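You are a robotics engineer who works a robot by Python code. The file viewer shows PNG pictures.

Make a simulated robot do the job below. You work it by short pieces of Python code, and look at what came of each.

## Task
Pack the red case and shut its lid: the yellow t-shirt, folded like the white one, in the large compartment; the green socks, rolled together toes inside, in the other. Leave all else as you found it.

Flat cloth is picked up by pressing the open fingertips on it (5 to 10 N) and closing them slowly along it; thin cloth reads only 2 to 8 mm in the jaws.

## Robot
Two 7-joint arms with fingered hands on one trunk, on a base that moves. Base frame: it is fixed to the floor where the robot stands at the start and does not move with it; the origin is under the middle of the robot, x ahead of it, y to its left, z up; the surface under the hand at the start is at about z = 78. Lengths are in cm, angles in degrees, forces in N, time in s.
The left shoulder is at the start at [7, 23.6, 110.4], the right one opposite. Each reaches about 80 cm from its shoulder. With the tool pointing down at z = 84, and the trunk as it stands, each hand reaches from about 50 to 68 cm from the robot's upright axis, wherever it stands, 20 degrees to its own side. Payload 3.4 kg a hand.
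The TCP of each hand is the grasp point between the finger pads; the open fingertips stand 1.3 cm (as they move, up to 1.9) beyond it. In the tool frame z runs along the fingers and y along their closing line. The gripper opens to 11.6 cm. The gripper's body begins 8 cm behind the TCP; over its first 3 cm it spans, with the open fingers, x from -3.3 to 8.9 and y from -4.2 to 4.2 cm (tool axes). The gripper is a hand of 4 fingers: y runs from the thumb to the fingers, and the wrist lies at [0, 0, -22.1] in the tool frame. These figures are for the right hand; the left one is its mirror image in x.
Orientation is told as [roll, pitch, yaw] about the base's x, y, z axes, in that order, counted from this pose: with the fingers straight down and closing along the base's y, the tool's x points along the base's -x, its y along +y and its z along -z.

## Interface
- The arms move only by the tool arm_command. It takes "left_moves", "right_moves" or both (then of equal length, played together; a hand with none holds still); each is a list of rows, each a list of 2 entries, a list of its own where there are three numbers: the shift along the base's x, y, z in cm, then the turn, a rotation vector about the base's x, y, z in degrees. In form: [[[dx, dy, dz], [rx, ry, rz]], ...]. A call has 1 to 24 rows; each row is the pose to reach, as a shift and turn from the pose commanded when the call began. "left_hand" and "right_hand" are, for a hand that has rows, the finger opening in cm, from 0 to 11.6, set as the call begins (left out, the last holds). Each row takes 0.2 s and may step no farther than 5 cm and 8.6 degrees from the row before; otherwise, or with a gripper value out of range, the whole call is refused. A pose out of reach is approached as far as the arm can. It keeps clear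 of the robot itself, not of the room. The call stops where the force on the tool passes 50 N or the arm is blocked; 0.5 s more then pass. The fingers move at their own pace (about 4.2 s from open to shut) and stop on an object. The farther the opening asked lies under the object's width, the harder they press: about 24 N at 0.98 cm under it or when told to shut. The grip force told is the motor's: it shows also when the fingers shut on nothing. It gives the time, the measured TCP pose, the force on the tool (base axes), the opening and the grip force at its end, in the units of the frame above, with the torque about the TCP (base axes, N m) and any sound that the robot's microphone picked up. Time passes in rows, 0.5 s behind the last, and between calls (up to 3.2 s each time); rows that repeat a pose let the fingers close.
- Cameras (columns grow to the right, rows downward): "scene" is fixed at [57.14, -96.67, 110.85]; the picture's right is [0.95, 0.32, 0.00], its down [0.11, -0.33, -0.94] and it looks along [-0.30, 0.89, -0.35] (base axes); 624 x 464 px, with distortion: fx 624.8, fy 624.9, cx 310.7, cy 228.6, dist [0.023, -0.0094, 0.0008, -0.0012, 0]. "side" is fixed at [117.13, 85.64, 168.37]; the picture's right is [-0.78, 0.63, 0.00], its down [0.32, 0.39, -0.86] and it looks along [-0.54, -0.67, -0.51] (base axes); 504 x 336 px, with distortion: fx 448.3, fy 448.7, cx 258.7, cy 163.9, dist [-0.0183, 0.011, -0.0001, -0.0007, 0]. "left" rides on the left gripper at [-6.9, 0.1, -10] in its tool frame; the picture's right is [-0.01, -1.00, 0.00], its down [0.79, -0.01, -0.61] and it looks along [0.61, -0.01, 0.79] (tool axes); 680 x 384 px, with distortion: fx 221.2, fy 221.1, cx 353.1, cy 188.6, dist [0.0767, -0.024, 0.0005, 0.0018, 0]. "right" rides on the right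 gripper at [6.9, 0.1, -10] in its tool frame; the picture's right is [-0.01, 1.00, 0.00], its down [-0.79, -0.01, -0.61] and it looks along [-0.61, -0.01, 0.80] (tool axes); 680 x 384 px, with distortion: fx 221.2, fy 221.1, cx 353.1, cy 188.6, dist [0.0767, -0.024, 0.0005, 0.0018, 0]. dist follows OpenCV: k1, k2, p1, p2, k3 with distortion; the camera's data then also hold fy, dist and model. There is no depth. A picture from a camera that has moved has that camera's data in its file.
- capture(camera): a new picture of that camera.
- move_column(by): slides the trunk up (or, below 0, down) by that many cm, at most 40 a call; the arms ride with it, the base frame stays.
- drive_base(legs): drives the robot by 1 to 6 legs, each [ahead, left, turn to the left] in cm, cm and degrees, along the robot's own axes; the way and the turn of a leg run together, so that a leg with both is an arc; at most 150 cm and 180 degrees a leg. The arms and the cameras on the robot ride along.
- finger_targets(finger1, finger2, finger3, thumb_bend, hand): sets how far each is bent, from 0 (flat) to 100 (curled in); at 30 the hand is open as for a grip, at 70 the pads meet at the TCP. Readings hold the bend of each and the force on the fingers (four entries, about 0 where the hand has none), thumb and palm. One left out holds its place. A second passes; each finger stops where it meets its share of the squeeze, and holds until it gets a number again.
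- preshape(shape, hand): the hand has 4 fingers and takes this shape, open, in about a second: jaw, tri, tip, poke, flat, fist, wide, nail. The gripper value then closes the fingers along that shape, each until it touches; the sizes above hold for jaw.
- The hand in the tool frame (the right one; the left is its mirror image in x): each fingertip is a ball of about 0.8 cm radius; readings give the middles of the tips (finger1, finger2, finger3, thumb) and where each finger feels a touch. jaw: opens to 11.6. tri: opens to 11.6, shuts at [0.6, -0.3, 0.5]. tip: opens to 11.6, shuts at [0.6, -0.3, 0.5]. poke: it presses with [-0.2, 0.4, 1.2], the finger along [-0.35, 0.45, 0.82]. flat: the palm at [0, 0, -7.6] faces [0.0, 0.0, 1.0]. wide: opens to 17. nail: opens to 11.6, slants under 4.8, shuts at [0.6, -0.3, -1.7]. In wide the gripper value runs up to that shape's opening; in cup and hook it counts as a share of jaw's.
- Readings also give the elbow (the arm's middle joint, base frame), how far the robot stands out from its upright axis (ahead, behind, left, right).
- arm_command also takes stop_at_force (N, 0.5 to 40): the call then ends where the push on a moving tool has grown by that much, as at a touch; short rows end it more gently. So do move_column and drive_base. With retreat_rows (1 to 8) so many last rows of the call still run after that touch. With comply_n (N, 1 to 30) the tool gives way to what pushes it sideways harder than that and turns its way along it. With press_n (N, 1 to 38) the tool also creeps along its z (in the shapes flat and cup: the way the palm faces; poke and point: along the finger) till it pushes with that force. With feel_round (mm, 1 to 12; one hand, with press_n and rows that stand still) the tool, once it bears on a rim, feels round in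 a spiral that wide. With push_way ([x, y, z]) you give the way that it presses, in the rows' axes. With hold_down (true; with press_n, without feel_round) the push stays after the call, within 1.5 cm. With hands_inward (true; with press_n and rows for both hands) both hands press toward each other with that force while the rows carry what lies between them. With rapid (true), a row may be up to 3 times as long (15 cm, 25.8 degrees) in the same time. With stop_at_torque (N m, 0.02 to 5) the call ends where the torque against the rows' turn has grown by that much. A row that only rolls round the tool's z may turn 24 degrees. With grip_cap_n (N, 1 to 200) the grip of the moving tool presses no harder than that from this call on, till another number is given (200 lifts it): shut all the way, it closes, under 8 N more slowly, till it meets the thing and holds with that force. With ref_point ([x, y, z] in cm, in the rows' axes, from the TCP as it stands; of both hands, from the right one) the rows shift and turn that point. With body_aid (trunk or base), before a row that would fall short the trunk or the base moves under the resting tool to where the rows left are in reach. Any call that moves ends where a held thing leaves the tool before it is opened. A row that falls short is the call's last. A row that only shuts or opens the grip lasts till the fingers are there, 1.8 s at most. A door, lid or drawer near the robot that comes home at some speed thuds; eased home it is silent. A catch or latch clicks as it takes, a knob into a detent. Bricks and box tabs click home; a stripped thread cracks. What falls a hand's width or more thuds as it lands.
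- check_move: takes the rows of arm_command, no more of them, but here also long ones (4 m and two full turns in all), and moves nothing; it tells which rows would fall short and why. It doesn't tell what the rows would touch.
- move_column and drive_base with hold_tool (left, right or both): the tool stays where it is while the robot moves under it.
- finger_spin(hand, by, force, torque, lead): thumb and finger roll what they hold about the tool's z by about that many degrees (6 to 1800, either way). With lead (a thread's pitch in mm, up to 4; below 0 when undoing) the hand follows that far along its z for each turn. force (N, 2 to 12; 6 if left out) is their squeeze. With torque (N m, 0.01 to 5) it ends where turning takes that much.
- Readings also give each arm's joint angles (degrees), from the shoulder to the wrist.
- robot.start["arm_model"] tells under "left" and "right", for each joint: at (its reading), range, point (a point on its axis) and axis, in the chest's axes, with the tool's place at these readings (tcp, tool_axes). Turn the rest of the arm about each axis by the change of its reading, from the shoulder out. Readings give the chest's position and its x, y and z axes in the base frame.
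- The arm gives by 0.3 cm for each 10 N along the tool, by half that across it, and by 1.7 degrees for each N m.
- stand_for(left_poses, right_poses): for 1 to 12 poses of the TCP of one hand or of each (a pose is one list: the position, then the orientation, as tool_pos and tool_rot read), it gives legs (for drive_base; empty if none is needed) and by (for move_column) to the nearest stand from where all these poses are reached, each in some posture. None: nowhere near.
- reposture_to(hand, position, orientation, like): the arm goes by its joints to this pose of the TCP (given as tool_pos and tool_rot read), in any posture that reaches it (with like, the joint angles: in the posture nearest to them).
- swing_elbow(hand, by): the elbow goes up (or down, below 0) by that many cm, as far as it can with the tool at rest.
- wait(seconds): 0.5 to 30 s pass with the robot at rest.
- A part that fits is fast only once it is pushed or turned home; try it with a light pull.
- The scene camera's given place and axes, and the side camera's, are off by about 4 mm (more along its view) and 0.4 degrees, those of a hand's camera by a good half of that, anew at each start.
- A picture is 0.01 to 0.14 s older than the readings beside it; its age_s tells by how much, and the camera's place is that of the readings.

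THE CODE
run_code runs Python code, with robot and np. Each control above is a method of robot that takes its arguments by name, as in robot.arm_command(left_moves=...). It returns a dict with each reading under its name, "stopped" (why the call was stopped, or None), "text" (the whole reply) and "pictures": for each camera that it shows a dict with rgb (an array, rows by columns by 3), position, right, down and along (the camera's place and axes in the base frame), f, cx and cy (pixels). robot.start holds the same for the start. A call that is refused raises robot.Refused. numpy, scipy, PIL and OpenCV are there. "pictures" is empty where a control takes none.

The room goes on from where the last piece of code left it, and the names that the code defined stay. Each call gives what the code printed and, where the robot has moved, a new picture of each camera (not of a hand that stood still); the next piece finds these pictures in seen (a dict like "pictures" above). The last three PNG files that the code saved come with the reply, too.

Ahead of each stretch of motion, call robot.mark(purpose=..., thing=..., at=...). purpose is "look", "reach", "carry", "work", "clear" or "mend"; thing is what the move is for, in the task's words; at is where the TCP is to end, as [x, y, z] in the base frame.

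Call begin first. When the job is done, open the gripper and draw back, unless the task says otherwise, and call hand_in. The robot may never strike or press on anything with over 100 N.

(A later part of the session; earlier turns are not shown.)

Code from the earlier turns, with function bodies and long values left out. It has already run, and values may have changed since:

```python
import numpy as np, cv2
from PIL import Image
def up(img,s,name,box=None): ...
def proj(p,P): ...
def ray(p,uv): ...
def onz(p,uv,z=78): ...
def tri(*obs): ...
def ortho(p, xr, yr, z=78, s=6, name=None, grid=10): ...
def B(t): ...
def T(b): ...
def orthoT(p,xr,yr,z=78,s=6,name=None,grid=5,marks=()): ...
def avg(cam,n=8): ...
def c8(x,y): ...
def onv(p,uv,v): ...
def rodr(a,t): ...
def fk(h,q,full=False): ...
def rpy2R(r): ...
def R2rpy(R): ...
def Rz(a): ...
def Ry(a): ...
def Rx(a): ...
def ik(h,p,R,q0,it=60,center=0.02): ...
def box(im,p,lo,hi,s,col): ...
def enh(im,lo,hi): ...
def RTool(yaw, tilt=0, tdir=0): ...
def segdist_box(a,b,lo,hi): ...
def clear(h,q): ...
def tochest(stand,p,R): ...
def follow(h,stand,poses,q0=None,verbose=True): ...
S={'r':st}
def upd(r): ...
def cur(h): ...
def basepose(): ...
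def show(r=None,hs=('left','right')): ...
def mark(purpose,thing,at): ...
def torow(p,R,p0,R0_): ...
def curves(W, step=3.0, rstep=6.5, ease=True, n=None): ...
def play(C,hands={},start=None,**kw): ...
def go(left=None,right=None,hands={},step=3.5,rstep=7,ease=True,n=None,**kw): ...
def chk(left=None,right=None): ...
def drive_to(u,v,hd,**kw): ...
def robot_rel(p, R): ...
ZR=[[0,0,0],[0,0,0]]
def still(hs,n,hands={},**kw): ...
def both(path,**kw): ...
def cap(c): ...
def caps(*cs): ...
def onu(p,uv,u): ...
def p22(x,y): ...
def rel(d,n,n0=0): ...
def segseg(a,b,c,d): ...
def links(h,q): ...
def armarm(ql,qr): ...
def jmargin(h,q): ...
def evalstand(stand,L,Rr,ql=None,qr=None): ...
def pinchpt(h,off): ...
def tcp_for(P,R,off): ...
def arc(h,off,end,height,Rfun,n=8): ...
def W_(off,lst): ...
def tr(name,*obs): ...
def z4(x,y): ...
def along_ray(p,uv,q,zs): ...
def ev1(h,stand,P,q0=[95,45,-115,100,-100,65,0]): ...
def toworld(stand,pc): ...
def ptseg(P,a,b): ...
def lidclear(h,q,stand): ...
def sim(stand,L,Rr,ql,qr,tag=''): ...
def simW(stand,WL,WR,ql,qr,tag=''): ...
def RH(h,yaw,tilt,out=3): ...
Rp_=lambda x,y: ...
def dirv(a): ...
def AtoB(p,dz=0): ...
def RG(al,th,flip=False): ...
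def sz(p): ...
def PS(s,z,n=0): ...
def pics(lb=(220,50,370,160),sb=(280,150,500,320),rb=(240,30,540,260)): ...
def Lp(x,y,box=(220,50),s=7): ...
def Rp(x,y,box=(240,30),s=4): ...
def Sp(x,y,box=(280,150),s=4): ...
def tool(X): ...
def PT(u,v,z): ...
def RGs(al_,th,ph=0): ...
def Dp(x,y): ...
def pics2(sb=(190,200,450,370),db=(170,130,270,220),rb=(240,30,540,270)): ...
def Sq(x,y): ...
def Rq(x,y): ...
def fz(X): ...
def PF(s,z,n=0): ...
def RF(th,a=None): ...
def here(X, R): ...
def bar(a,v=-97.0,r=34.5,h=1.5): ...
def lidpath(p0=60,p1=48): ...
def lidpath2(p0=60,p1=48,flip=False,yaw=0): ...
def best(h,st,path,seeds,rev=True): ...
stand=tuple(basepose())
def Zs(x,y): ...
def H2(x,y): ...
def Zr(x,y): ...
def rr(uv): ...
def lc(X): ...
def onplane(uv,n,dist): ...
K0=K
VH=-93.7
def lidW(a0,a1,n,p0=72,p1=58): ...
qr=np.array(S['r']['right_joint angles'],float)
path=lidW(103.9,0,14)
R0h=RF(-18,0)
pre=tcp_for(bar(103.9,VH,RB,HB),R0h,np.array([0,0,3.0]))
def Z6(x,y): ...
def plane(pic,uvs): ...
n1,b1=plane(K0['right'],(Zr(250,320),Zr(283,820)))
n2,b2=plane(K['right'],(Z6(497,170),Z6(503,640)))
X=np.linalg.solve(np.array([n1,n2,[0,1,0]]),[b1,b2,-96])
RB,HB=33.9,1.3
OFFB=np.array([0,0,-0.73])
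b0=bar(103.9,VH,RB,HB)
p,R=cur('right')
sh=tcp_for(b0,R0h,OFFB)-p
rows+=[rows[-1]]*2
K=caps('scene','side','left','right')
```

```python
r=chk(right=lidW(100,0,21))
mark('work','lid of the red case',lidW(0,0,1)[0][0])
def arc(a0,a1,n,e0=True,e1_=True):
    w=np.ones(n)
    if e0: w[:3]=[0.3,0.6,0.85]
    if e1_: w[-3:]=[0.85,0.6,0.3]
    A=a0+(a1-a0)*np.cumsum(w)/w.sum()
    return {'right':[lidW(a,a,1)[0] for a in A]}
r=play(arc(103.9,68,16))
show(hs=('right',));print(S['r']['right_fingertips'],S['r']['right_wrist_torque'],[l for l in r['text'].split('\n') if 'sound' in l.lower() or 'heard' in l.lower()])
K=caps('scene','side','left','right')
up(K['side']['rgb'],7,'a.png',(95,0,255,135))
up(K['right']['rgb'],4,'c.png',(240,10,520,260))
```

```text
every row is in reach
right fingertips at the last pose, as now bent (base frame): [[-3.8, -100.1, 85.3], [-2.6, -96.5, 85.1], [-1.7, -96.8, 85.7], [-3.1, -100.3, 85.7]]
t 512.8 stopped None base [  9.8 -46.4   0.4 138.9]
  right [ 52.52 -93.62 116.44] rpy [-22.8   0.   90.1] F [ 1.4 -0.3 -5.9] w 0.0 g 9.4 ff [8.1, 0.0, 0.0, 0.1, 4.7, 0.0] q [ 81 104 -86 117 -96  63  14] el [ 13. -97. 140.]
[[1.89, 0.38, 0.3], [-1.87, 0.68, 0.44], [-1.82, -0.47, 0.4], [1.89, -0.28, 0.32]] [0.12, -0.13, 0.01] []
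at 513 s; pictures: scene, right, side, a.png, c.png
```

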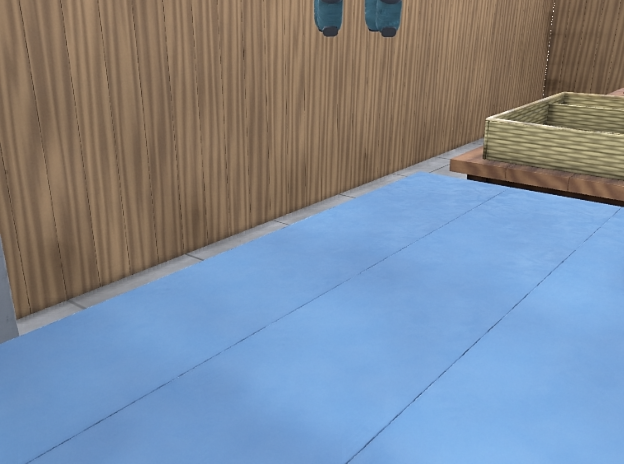

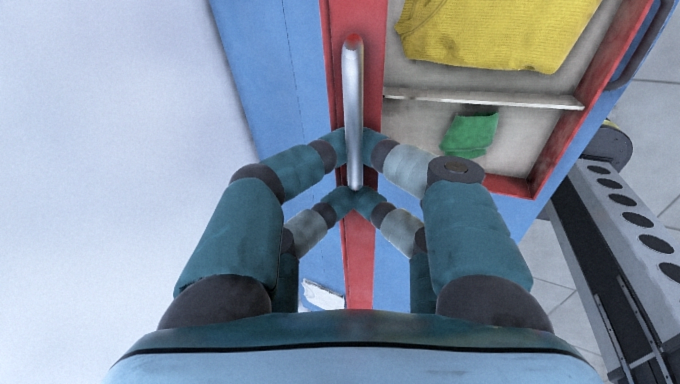

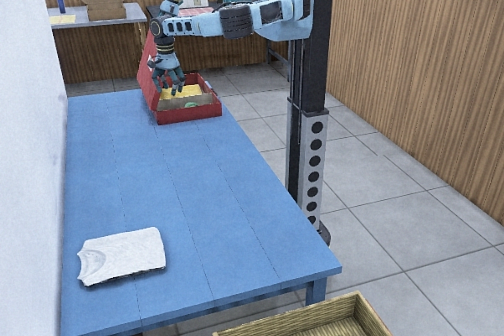

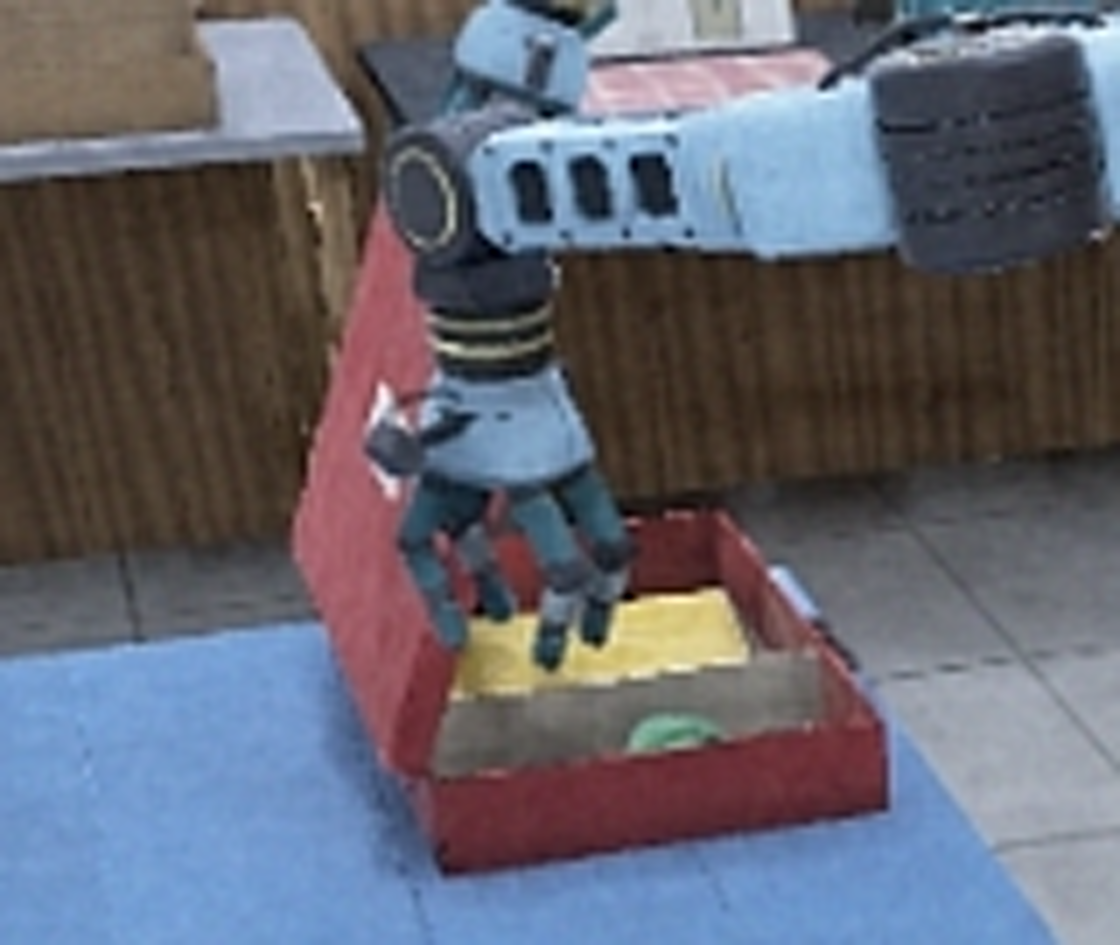

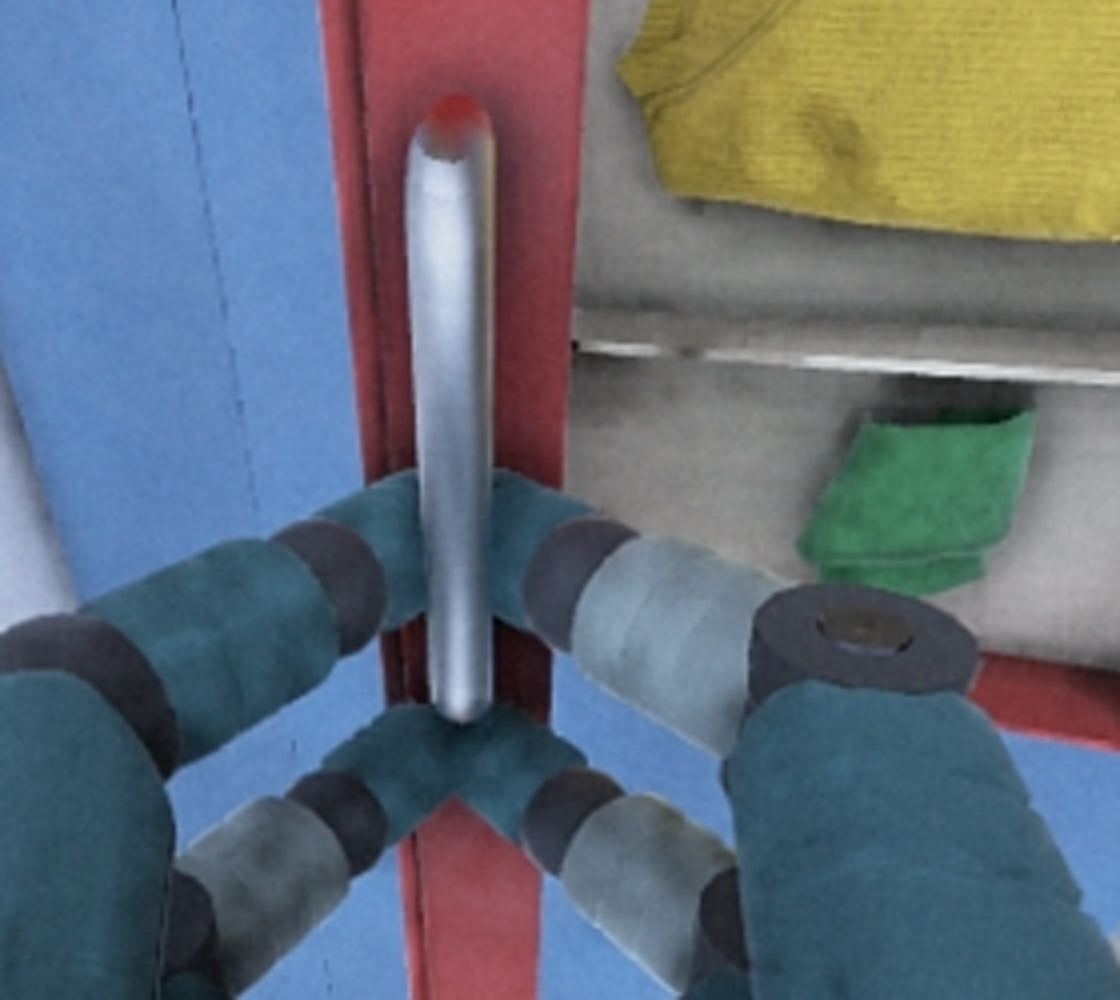

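```python
a=orthoT(K['right'],(24,66),(-112,-70),z=84.8,s=20,grid=2);b=orthoT(K0['right'],(24,66),(-112,-70),z=84.8,s=20,grid=2)
Image.fromarray(np.hstack([a,b])).save('a.png')
p,R=cur('right');print(p+R@OFFB,lidW(68,68,1)[0][0],p)
for nm,uv in (('front-left bottom',(221.7,115.4)),('old',(219.7,115.7)),('back-left bottom',(158.6,124.6)),('old',(156.4,124.3))):
    print(nm,T(onz(K['side'],np.array([uv]),78.2)[0]).round(1))
A_=np.hstack([cv2.resize(x['side']['rgb'][60:135,140:240],None,fx=8,fy=8,interpolation=cv2.INTER_CUBIC) for x in (K,K0)]);Image.fromarray(A_).save('b.png')
```

```text
[ 52.23422282 -93.61798294 117.1129601 ] [ 52.48960387 -93.7        116.24578923] [ 52.51710877 -93.61748921 116.44      ]
front-left bottom [ 31.8 -75.3  78.2]
old [ 32.8 -75.3  78.2]
back-left bottom [ 62.4 -75.1  78.2]
old [ 63.3 -75.8  78.2]
at 513 s; pictures: a.png, b.png
```

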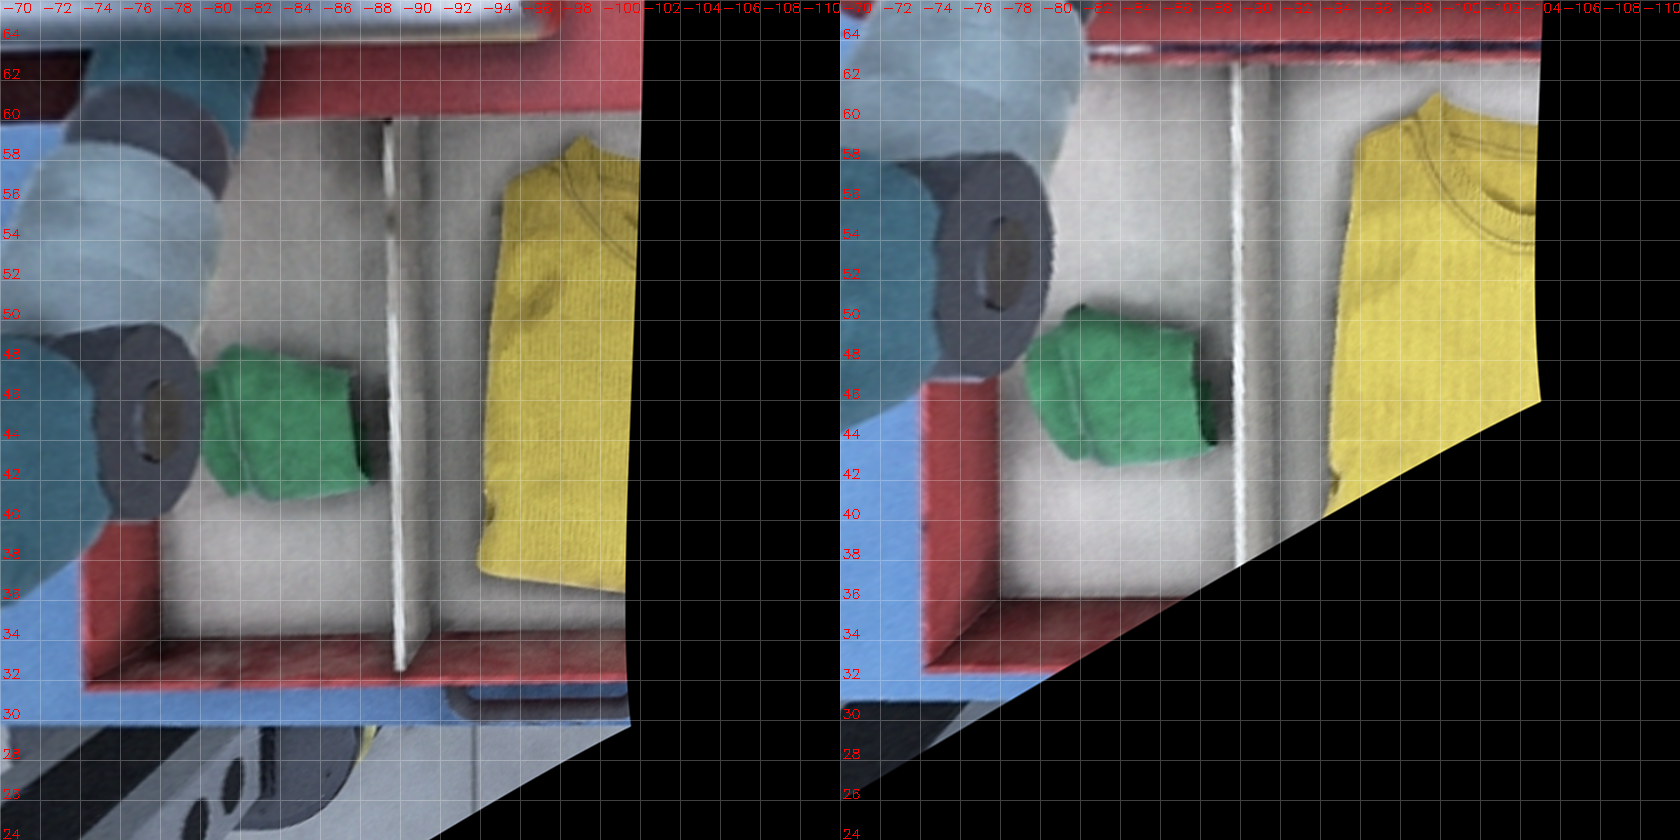

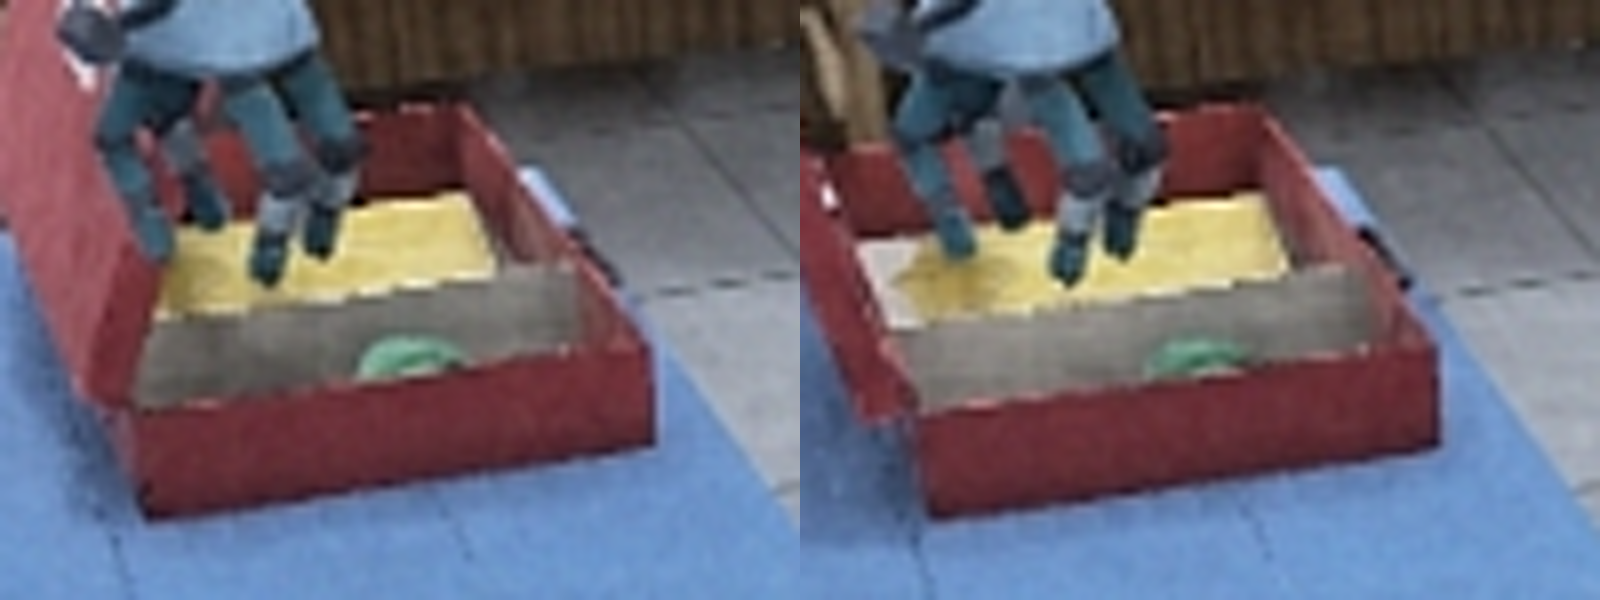

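```python
print(VH,RB,HB,OFFB)
K=caps('scene','side','right')
up(K['side']['rgb'],4,'a.png',(95,0,255,135))
up(K['scene']['rgb'],1.5,'b.png',None) if False else None
from PIL import Image
Image.fromarray(K['scene']['rgb']).save('b.png')
Image.fromarray(K['right']['rgb']).save('c.png')
show()
```

```text
-93.7 33.9 1.3 [ 0.    0.   -0.73]
t 512.8 stopped None base [  9.8 -46.4   0.4 138.9]
  left [ 60.59 -34.64 109.88] rpy [ 0.   0.1 40.7] F [ 0.1 -0.1 -1.1] w 4.36 g 0.0 ff [0.1, 0.0, 0.0, 0.1, 0.0, 0.0] q [ 88  32 -98  89 -92  80   8] el [ 42. -11. 137.]
  right [ 52.52 -93.62 116.44] rpy [-22.8   0.   90.1] F [ 1.4 -0.3 -5.9] w 0.0 g 9.4 ff [8.1, 0.0, 0.0, 0.1, 4.7, 0.0] q [ 81 104 -86 117 -96  63  14] el [ 13. -97. 140.]
at 513 s; pictures: a.png, b.png, c.png
```

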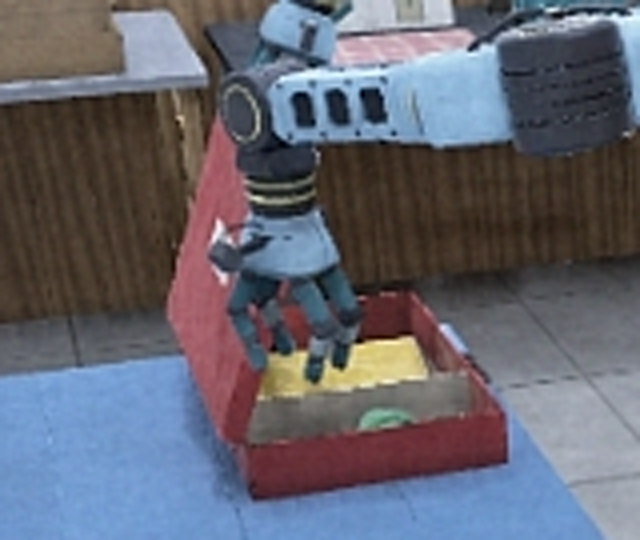

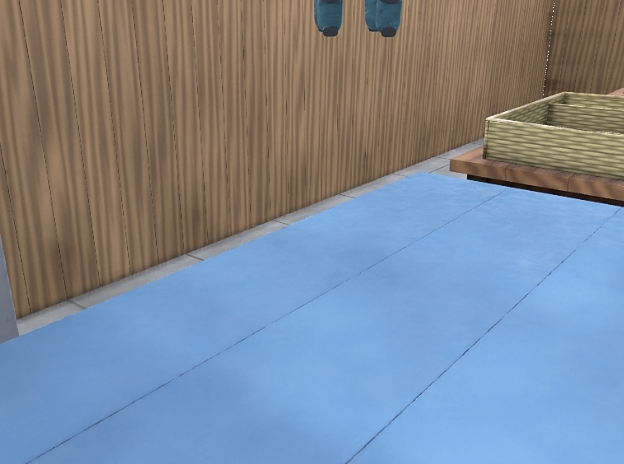

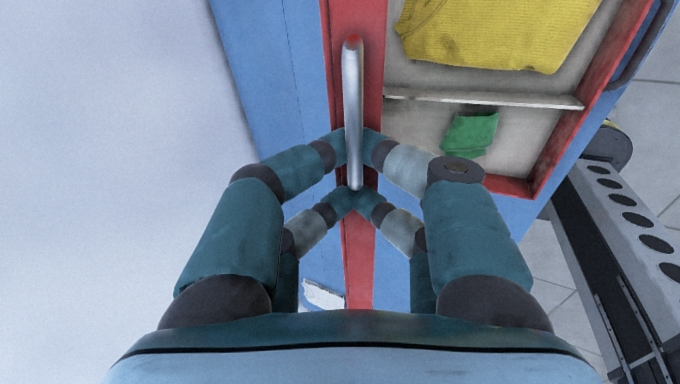

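```python
HU=63.1
def bar(a,v=-97.0,r=34.5,h=1.5):
    a=np.radians(a);return np.array([HU-r*np.cos(a)+h*np.sin(a),v,85+r*np.sin(a)+h*np.cos(a)])
RB=33.85
p,R=cur('right');b=p+R@OFFB;d=b-np.array([HU,b[1],85]);a0=np.degrees(np.arctan2(d[2],-d[0])-np.arctan2(HB,RB));print(b,np.linalg.norm(d),a0)
C=arc(a0,9,18)
st={'right':(p+np.array([-0.04,0,0.18]),R)}
mark('work','lid of the red case',C['right'][-1][0])
r=play(C,start=st)
show(hs=('right',));print(C['right'][-1][0]);print(r['text'][:600])
K=caps('side','right')
up(K['side']['rgb'],4,'a.png',(95,0,255,135))
```

```text
[ 52.23422282 -93.61798294 117.1129601 ] 33.90143537011855 69.1068316010412
t 519.1 stopped None base [  9.8 -46.4   0.4 139.1]
  right [ 30.21 -93.69  90.71] rpy [-30.7   0.   90.1] F [ 1.4 -0.9  0.1] w 0.0 g 10.5 ff [0.0, 0.0, 0.0, 0.0, 0.0, 0.1] q [-21  98 -68 111 -66 -34 -24] el [ 19. -98. 140.]
[ 30.24377948 -93.7         90.9521855 ]
t: 519.1
left_tool_pos: [45.38, -52.98, 109.9]
left_tool_rot: [0.0, 0.1, 21.1]
left_contact_force: [0.1, 0.2, -0.8]
left_wrist_torque: [0.03, 0.02, -0.06]
left_gripper_width: 4.36
left_grasp_force: 0.1
left_shape: jaw
left_bend: [55.0, 55.0, 55.0, 55.0]
left_finger forces: [0.1, 0.1, 0.0, 0.0, 0.0, 0.0]
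left_fingertips: [[-1.9, 3.03, 0.52], [1.9, 3.04, 0.49], [1.87, -2.94, 0.43], [-1.87, -2.99, 0.48]]
left_joint angles: [87.3, 31.4, -98.6, 88.4, -92.1, 79.8, 7.8]
left_elbow: [35.5, -24.3, 137.5]
right_tool_pos: [-2.97, -98.39, 90.71]
right_tool_rot: [-30.7, 0.0, 70.5]
right_contact_force: [1.0
at 519 s; pictures: scene, right, side, a.png
```

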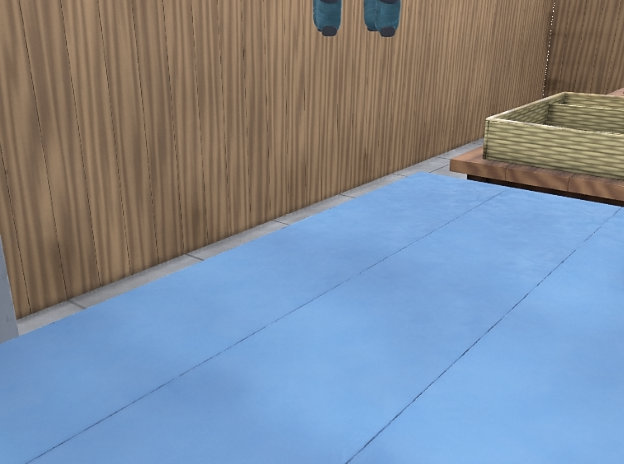

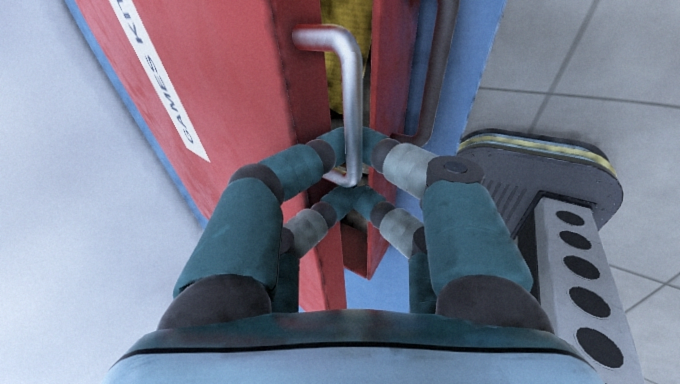

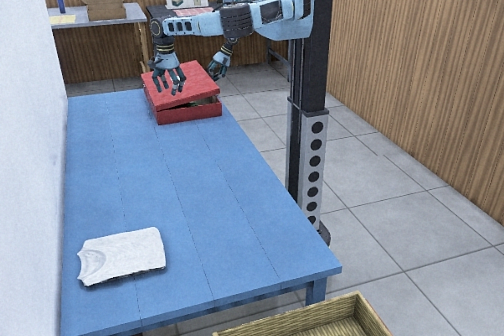

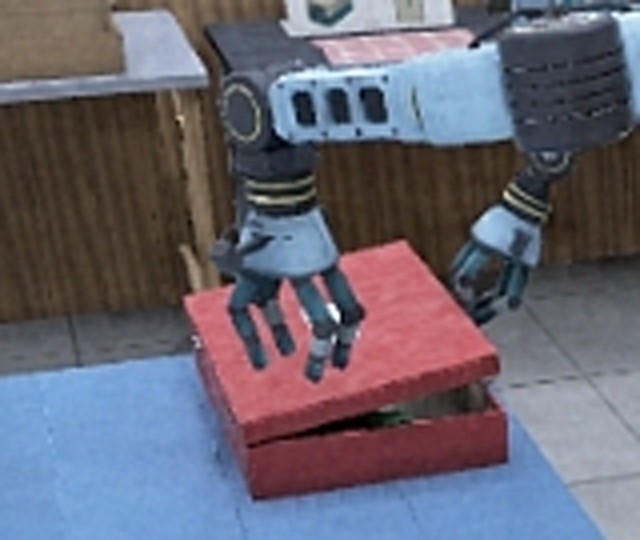

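```python
C=arc(8.6,-1.6,12)
mark('work','lid of the red case',lidW(0,0,1)[0][0])
r=play(C,stop_at_force=5)
show(hs=('right',));print(lidW(0,0,1)[0][0]);print([l for l in r['text'].split('\n') if 'sound' in l or 'stop' in l])
K=caps('side','right')
up(K['side']['rgb'],4,'a.png',(95,30,255,135))
```

```text
t 523.1 stopped None base [  9.8 -46.4   0.4 139.1]
  right [ 29.65 -93.76  84.69] rpy [-32.2   0.1  89.7] F [-0.3 -0.1 -0.2] w 0.09 g 3.4 ff [0.0, 0.1, 0.1, 0.0, 0.0, 0.0] q [-20  84 -67  97 -71 -32 -24] el [ 17. -97. 134.]
[ 29.63684106 -93.7         85.68092489]
['stops so far: 1']
at 523 s; pictures: scene, right, side, a.png
```

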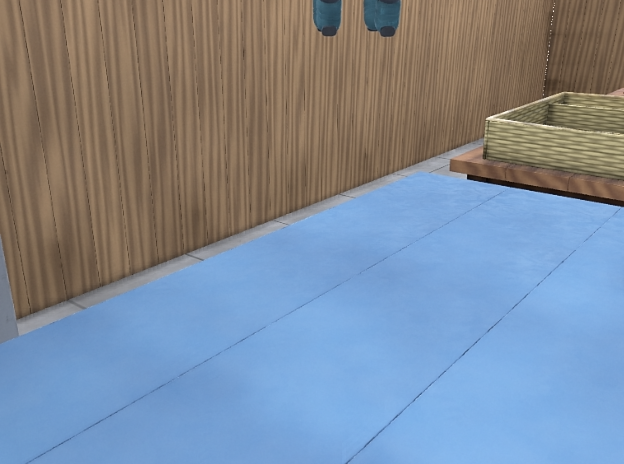

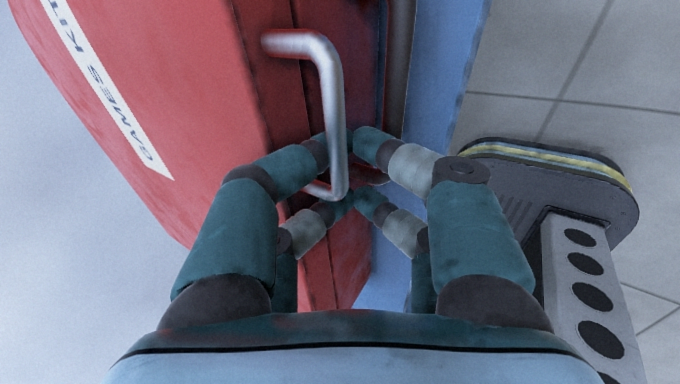

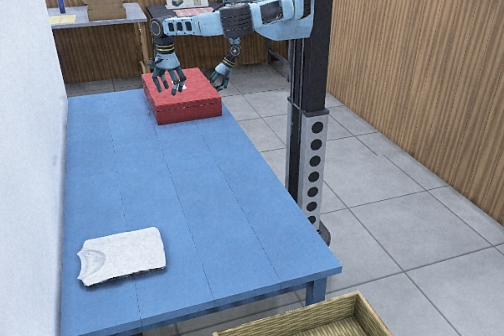

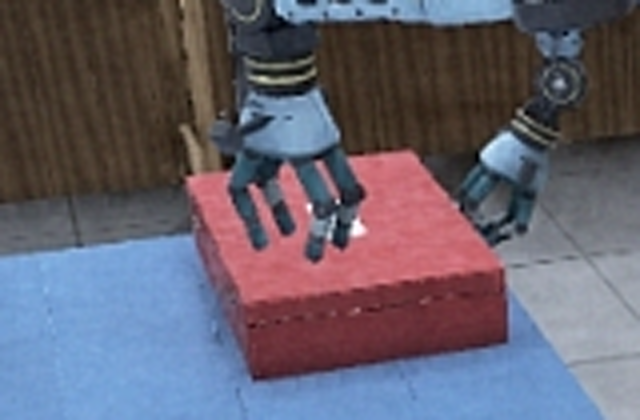

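```python
up(K['right']['rgb'],4,'a.png',(230,0,470,260))
r=S['r'];print(r['right_fingertips'],r['right_bend'])
p,R=cur('right')
for t in r['right_fingertips']: print((p+R@np.array(t)).round(2))
c=K['right']
for z in (86.0,86.3,86.6):
    print(z,[np.round(onz(c,px,z),2) for px in [(335,100),(338,150),(340,190),(272,43)]])
print('lid top edge',[np.round(onz(c,px,87.5),2) for px in [(247,30),(262,110),(295,260)]])
print('seam',[np.round(onz(c,px,84.9),2) for px in [(294,10),(303,90),(333,280)]])
print('carry',[np.round(onz(c,px,80.9),2) for px in [(402,10),(398,80),(394,130)]])
```

```text
[[1.91, 0.68, 0.41], [-1.93, 0.73, 0.39], [-1.83, -0.56, 0.29], [1.85, -0.79, 0.38]] [71.0, 71.0, 71.0, 72.0]
[ 29.28 -95.67  83.98]
[ 29.25 -91.83  83.97]
[ 30.29 -91.93  84.74]
[ 30.51 -95.61  84.79]
86.0 [array([[  -5.1 , -102.48,   86.  ]]), array([[  -4.39, -100.49,   86.  ]]), array([[ -3.61, -98.38,  86.  ]]), array([[  -2.96, -105.01,   86.  ]])]
86.3 [array([[  -5.34, -102.5 ,   86.3 ]]), array([[  -4.66, -100.6 ,   86.3 ]]), array([[ -3.92, -98.57,  86.3 ]]), array([[  -3.29, -104.92,   86.3 ]])]
86.6 [array([[  -5.59, -102.52,   86.6 ]]), array([[  -4.94, -100.7 ,   86.6 ]]), array([[ -4.23, -98.77,  86.6 ]]), array([[  -3.63, -104.84,   86.6 ]])]
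lid top edge [array([[  -3.78, -105.2 ,   87.5 ]]), array([[  -2.63, -102.95,   87.5 ]]), array([[  1.37, -93.5 ,  87.5 ]])]
seam [array([[  -3.6 , -105.81,   84.9 ]]), array([[  -2.52, -103.19,   84.9 ]]), array([[  2.37, -88.1 ,  84.9 ]])]
carry [array([[  -6.19, -104.85,   80.9 ]]), array([[  -5.42, -102.17,   80.9 ]]), array([[ -4.6 , -99.58,  80.9 ]])]
at 523 s; pictures: a.png
```

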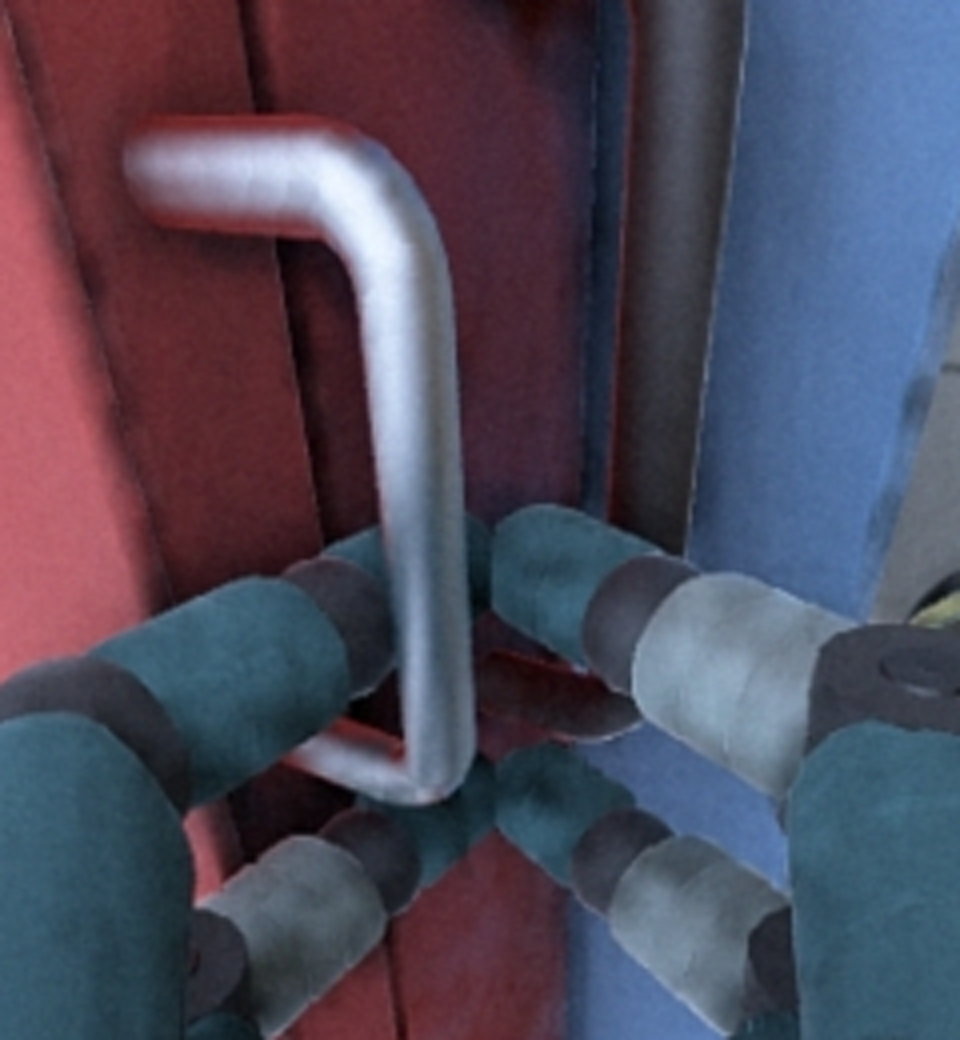

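```python
f=lambda px,z: T(onz(c,px,z)[0]).round(2)
for z in (86.0,86.3,86.6):
    print(z,[f(px,z) for px in [(334,80),(335,100),(338,150),(340,190),(270,43)]])
print('lid top edge',[f(px,87.5) for px in [(236,20),(252,75),(270,140)]])
print('seam',[f(px,84.9) for px in [(291,5),(300,70),(310,130),(329,250)]])
print('bottom',[f(px,78.2) for px in [(379,5),(377,70),(375,125)]])
print('carry',[f(px,80.9) for px in [(402,10),(398,80),(394,130)]])
print(T(c['position']))
```

```text
86.0 [array([ 29.57, -98.94,  86.  ]), array([ 29.58, -98.25,  86.  ]), array([ 29.58, -96.14,  86.  ]), array([ 29.6 , -93.89,  86.  ]), array([ 32.55, -99.91,  86.  ])]
86.3 [array([ 29.34, -99.01,  86.3 ]), array([ 29.35, -98.36,  86.3 ]), array([ 29.35, -96.33,  86.3 ]), array([ 29.37, -94.18,  86.3 ]), array([ 32.2 , -99.94,  86.3 ])]
86.6 [array([ 29.12, -99.09,  86.6 ]), array([ 29.13, -98.46,  86.6 ]), array([ 29.13, -96.53,  86.6 ]), array([ 29.15, -94.46,  86.6 ]), array([ 31.85, -99.98,  86.6 ])]
lid top edge [array([  32.14, -100.61,   87.5 ]), array([ 32.09, -99.08,  87.5 ]), array([ 32.06, -96.61,  87.5 ])]
seam [array([  32.22, -101.03,   84.9 ]), array([ 32.25, -98.88,  84.9 ]), array([ 32.15, -96.13,  84.9 ]), array([ 31.85, -86.34,  84.9 ])]
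bottom [array([  31.9 , -101.14,   78.2 ]), array([ 31.8 , -97.94,  78.2 ]), array([ 31.73, -94.25,  78.2 ])]
carry [array([  29.35, -100.85,   80.9 ]), array([ 29.16, -98.07,  80.9 ]), array([ 29.07, -95.35,  80.9 ])]
[  24.226562   -100.70846684   93.14      ]
at 523 s; pictures: none, as the robot has not moved
```

```python
p,R=cur('right')
D=[(-0.1,0),(-0.3,0),(-0.55,0),(-0.8,0.05),(-1.0,0.2),(-1.05,0.6),(-1.05,1.3),(-1.05,2.3),(-1.1,3.5),(-1.3,4.8),(-1.6,6.0),(-1.8,6.8)]
C={'right':[(p+np.array([du,0,dz]),R) for du,dz in D]}
mark('clear','lid of the red case',C['right'][-1][0])
r=play(C,hands={'right':3.0})
show(hs=('right',));print([l for l in r['text'].split('\n') if 'sound' in l or 'stop' in l])
K=caps('side','right')
up(K['side']['rgb'],4,'a.png',(95,30,255,135))
```

```text
t 526.7 stopped None base [  9.8 -46.4   0.4 139.1]
  right [ 27.86 -93.72  91.46] rpy [-32.2   0.1  89.8] F [-0.5  0.4 -0.3] w 3.02 g 0.1 ff [0.1, 0.0, 0.0, 0.0, 0.0, 0.1] q [-24  99 -71 112 -70 -40 -21] el [ 19. -98. 140.]
['stops so far: 1']
at 527 s; pictures: scene, right, side, a.png
```

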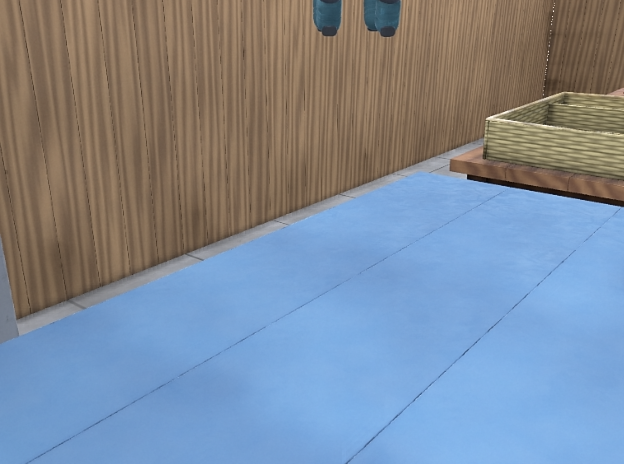

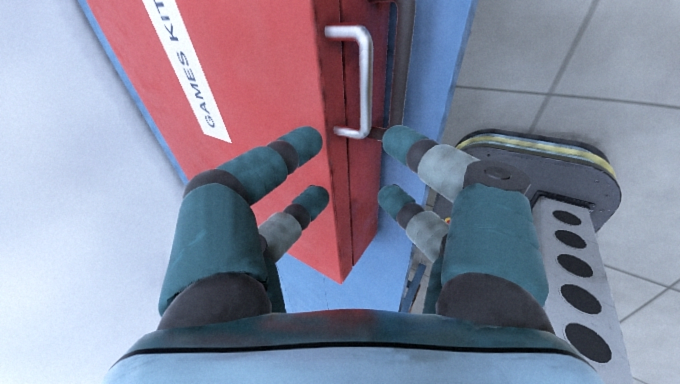

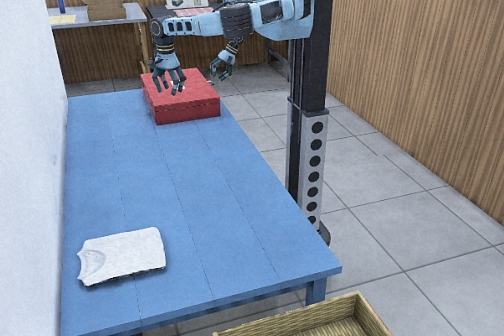

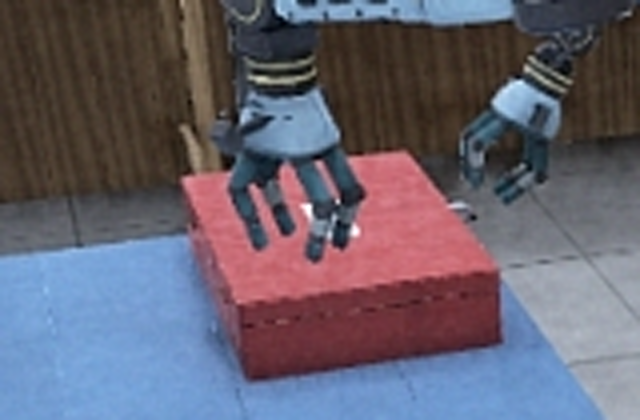

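```python
up(K['right']['rgb'],3,'b.png',(240,0,470,300))
p,R=cur('right');pl,Rl=cur('left')
tgt=PT(30,-93.7,110);Rt=RF(-25,0)
print(chk(right=[(tgt,Rt)]))
mark('clear','lid of the red case',tgt)
Cr=curves({'right':[(p,R),(tgt,Rt)]},3.0,7,True,10)['right']
a={'right_moves':[torow(q,Q,p,R) for q,Q in Cr]}
a['left_moves']=[ZR]*len(a['right_moves'])
r=upd(robot.arm_command(**a,right_hand=9.0,left_hand=9.0))
show()
K=caps('side','right','left')
up(K['side']['rgb'],5,'a.png',(115,45,245,135))
```

```text
every row is in reach
right fingertips at the last pose, as now bent (base frame): [[-5.6, -99.5, 108.6], [-4.3, -95.9, 108.7], [-0.4, -97.3, 110.5], [-1.6, -100.9, 110.5]]
{'stopped': None, 'text': 'every row is in reach\nright fingertips at the last pose, as now bent (base frame): [[-5.6, -99.5, 108.6], [-4.3, -95.9, 108.7], [-0.4, -97.3, 110.5], [-1.6, -100.9, 110.5]]', 'every row is in reach': '', 'right fingertips at the last pose, as now bent (base frame)': [[-5.6, -99.5, 108.6], [-4.3, -95.9, 108.7], [-0.4, -97.3, 110.5], [-1.6, -100.9, 110.5]], 'pictures': {}}
t 529.4 stopped None base [  9.8 -46.4   0.4 139.1]
  left [ 60.52 -34.68 109.9 ] rpy [ 0.   0.1 40.7] F [ 0.2  0.5 -0.9] w 9.04 g 0.1 ff [0.1, 0.1, 0.1, 0.0, 0.0, 0.0] q [ 87  31 -98  88 -92  80   8] el [ 42. -11. 138.]
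  right [ 30.07 -93.7  110.02] rpy [-25.1   0.1  90. ] F [-0.3 -0.1 -0.2] w 9.09 g 0.2 ff [0.1, 0.0, 0.1, 0.0, 0.0, 0.0] q [-10 147 -79 140 -92 -28  13] el [ 21. -88. 160.]
at 529 s; pictures: scene, right, left, side, b.png, a.png
```

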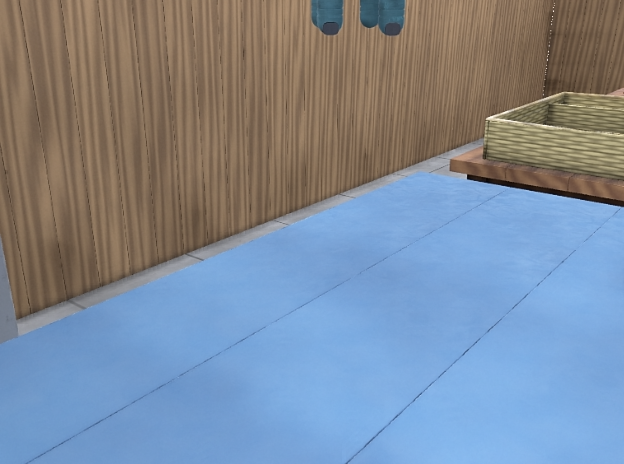

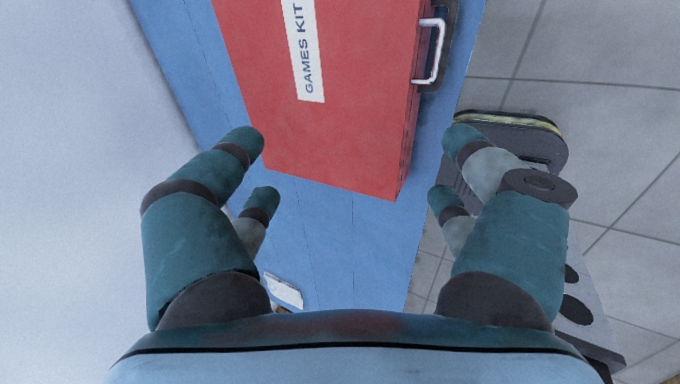

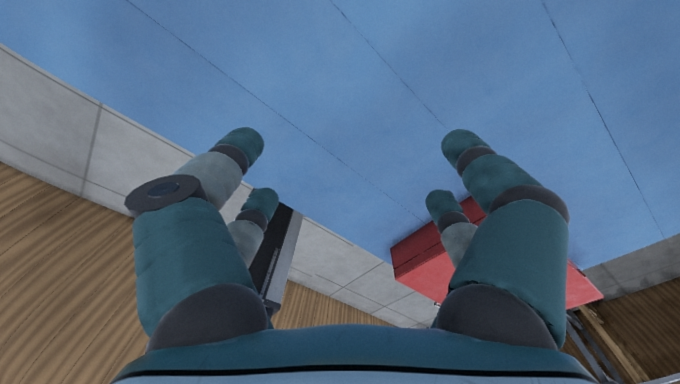

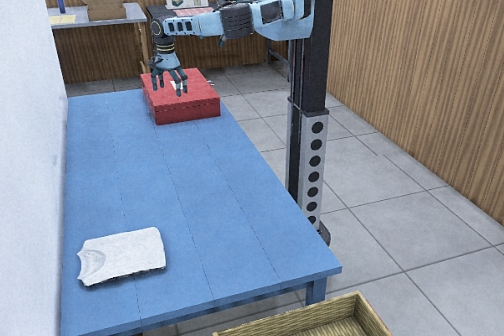

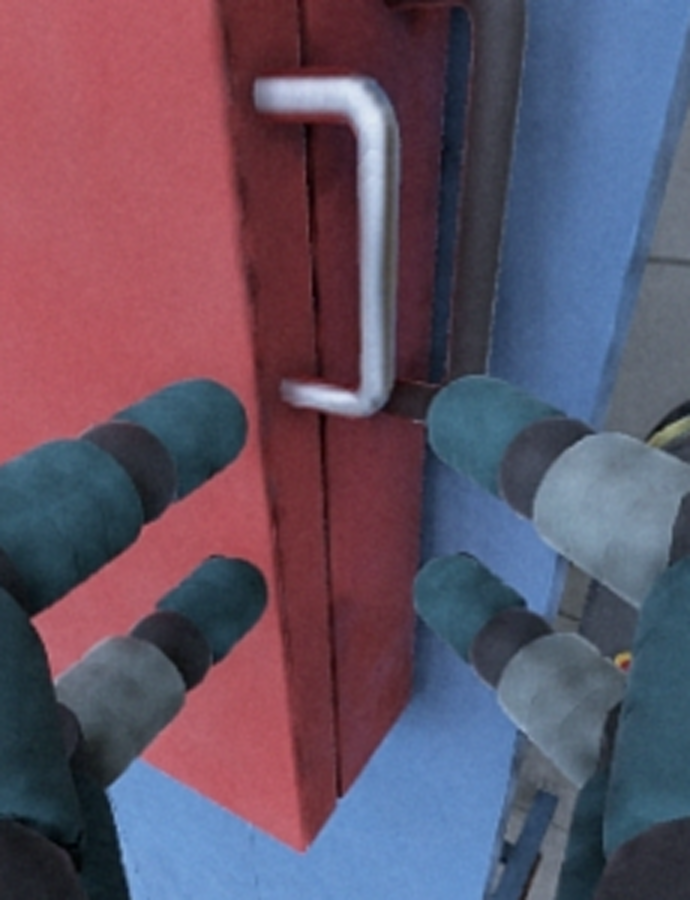

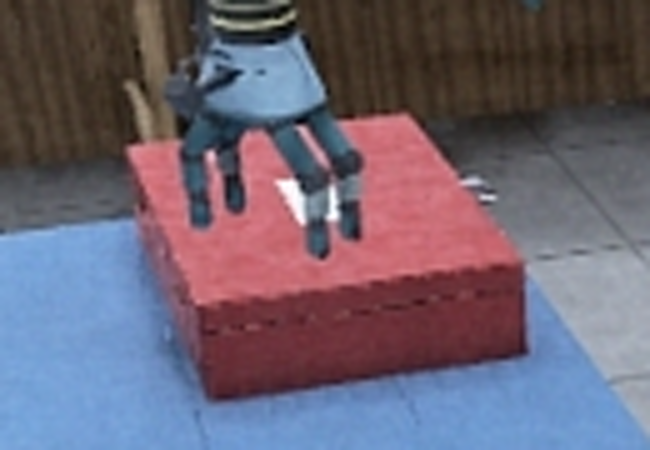

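```python
c=K['right']
print([T(onz(c,px,87.5)[0]).round(1) for px in [(394,201),(264,167),(418,20)]])
s0=robot.start['pictures']['side']['rgb'];s1=K['side']['rgb']
up(np.hstack([s0,s1]),1.6,'a.png')
s0=robot.start['pictures']['scene']['rgb'];s1=seen['scene']['rgb']
up(np.hstack([s0,s1]),1.2,'b.png')
```

```text
[array([ 32.4, -73.9,  87.5]), array([ 63.9, -73.2,  87.5]), array([  32.7, -100.1,   87.5])]
at 529 s; pictures: a.png, b.png
```

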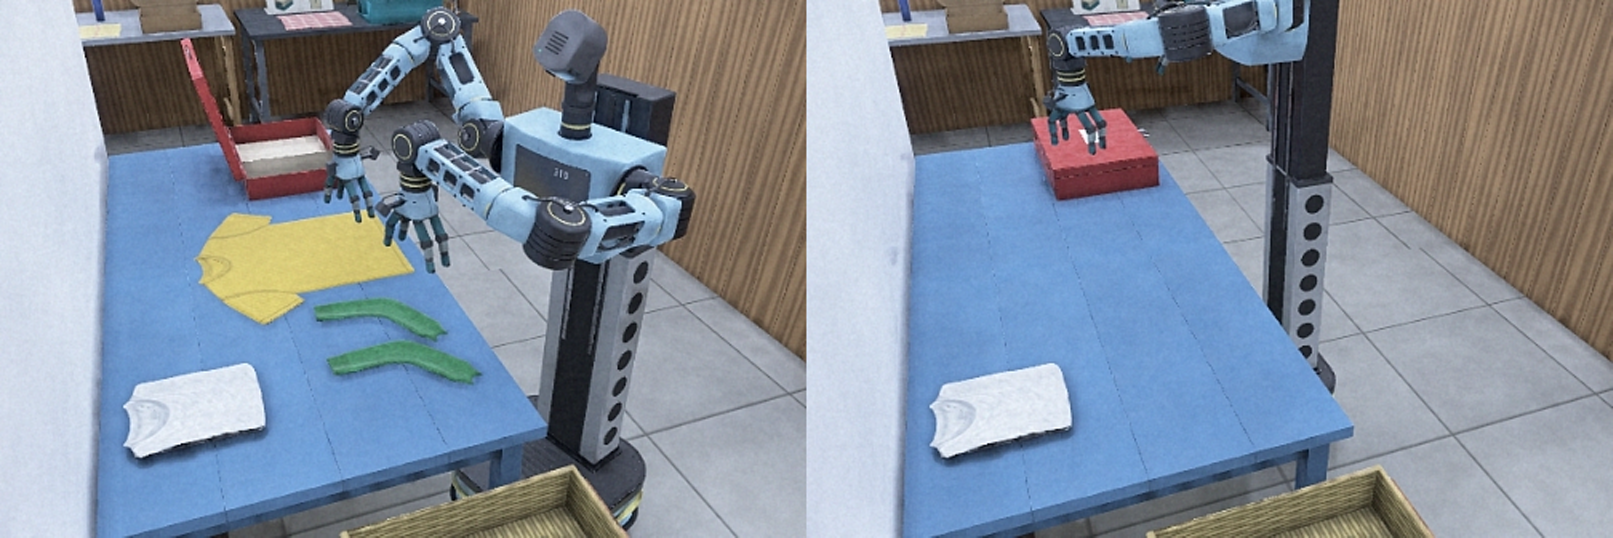

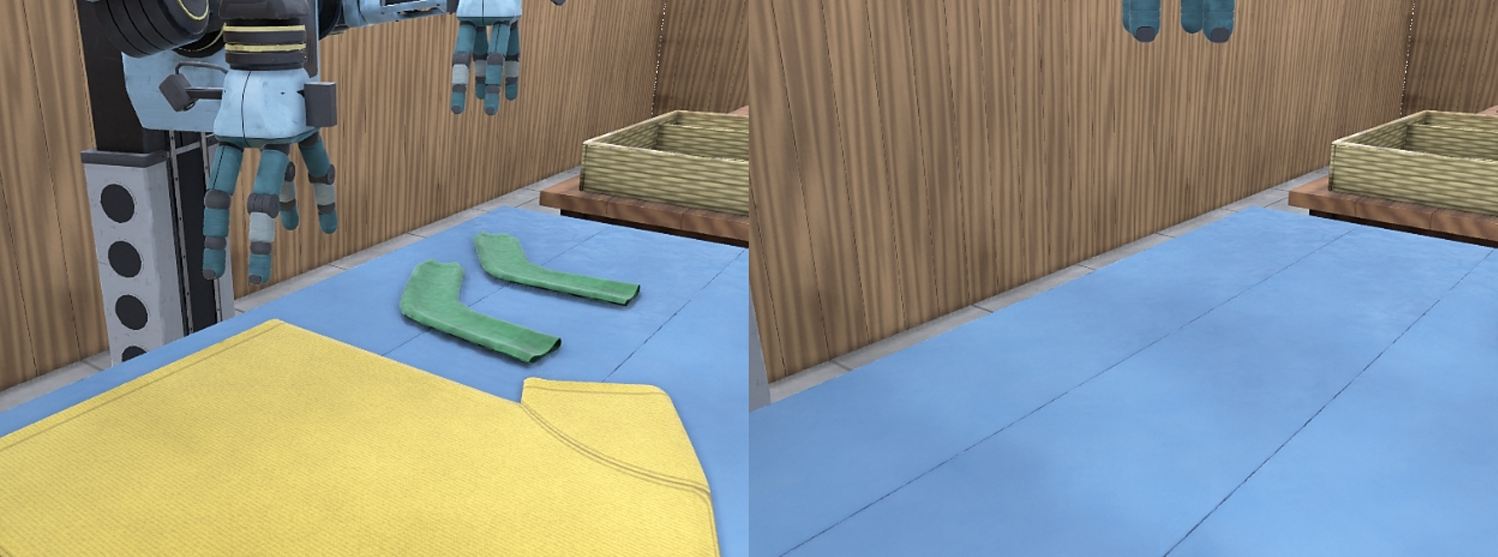

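Request:
hand_in()

```text
Handed in.
```

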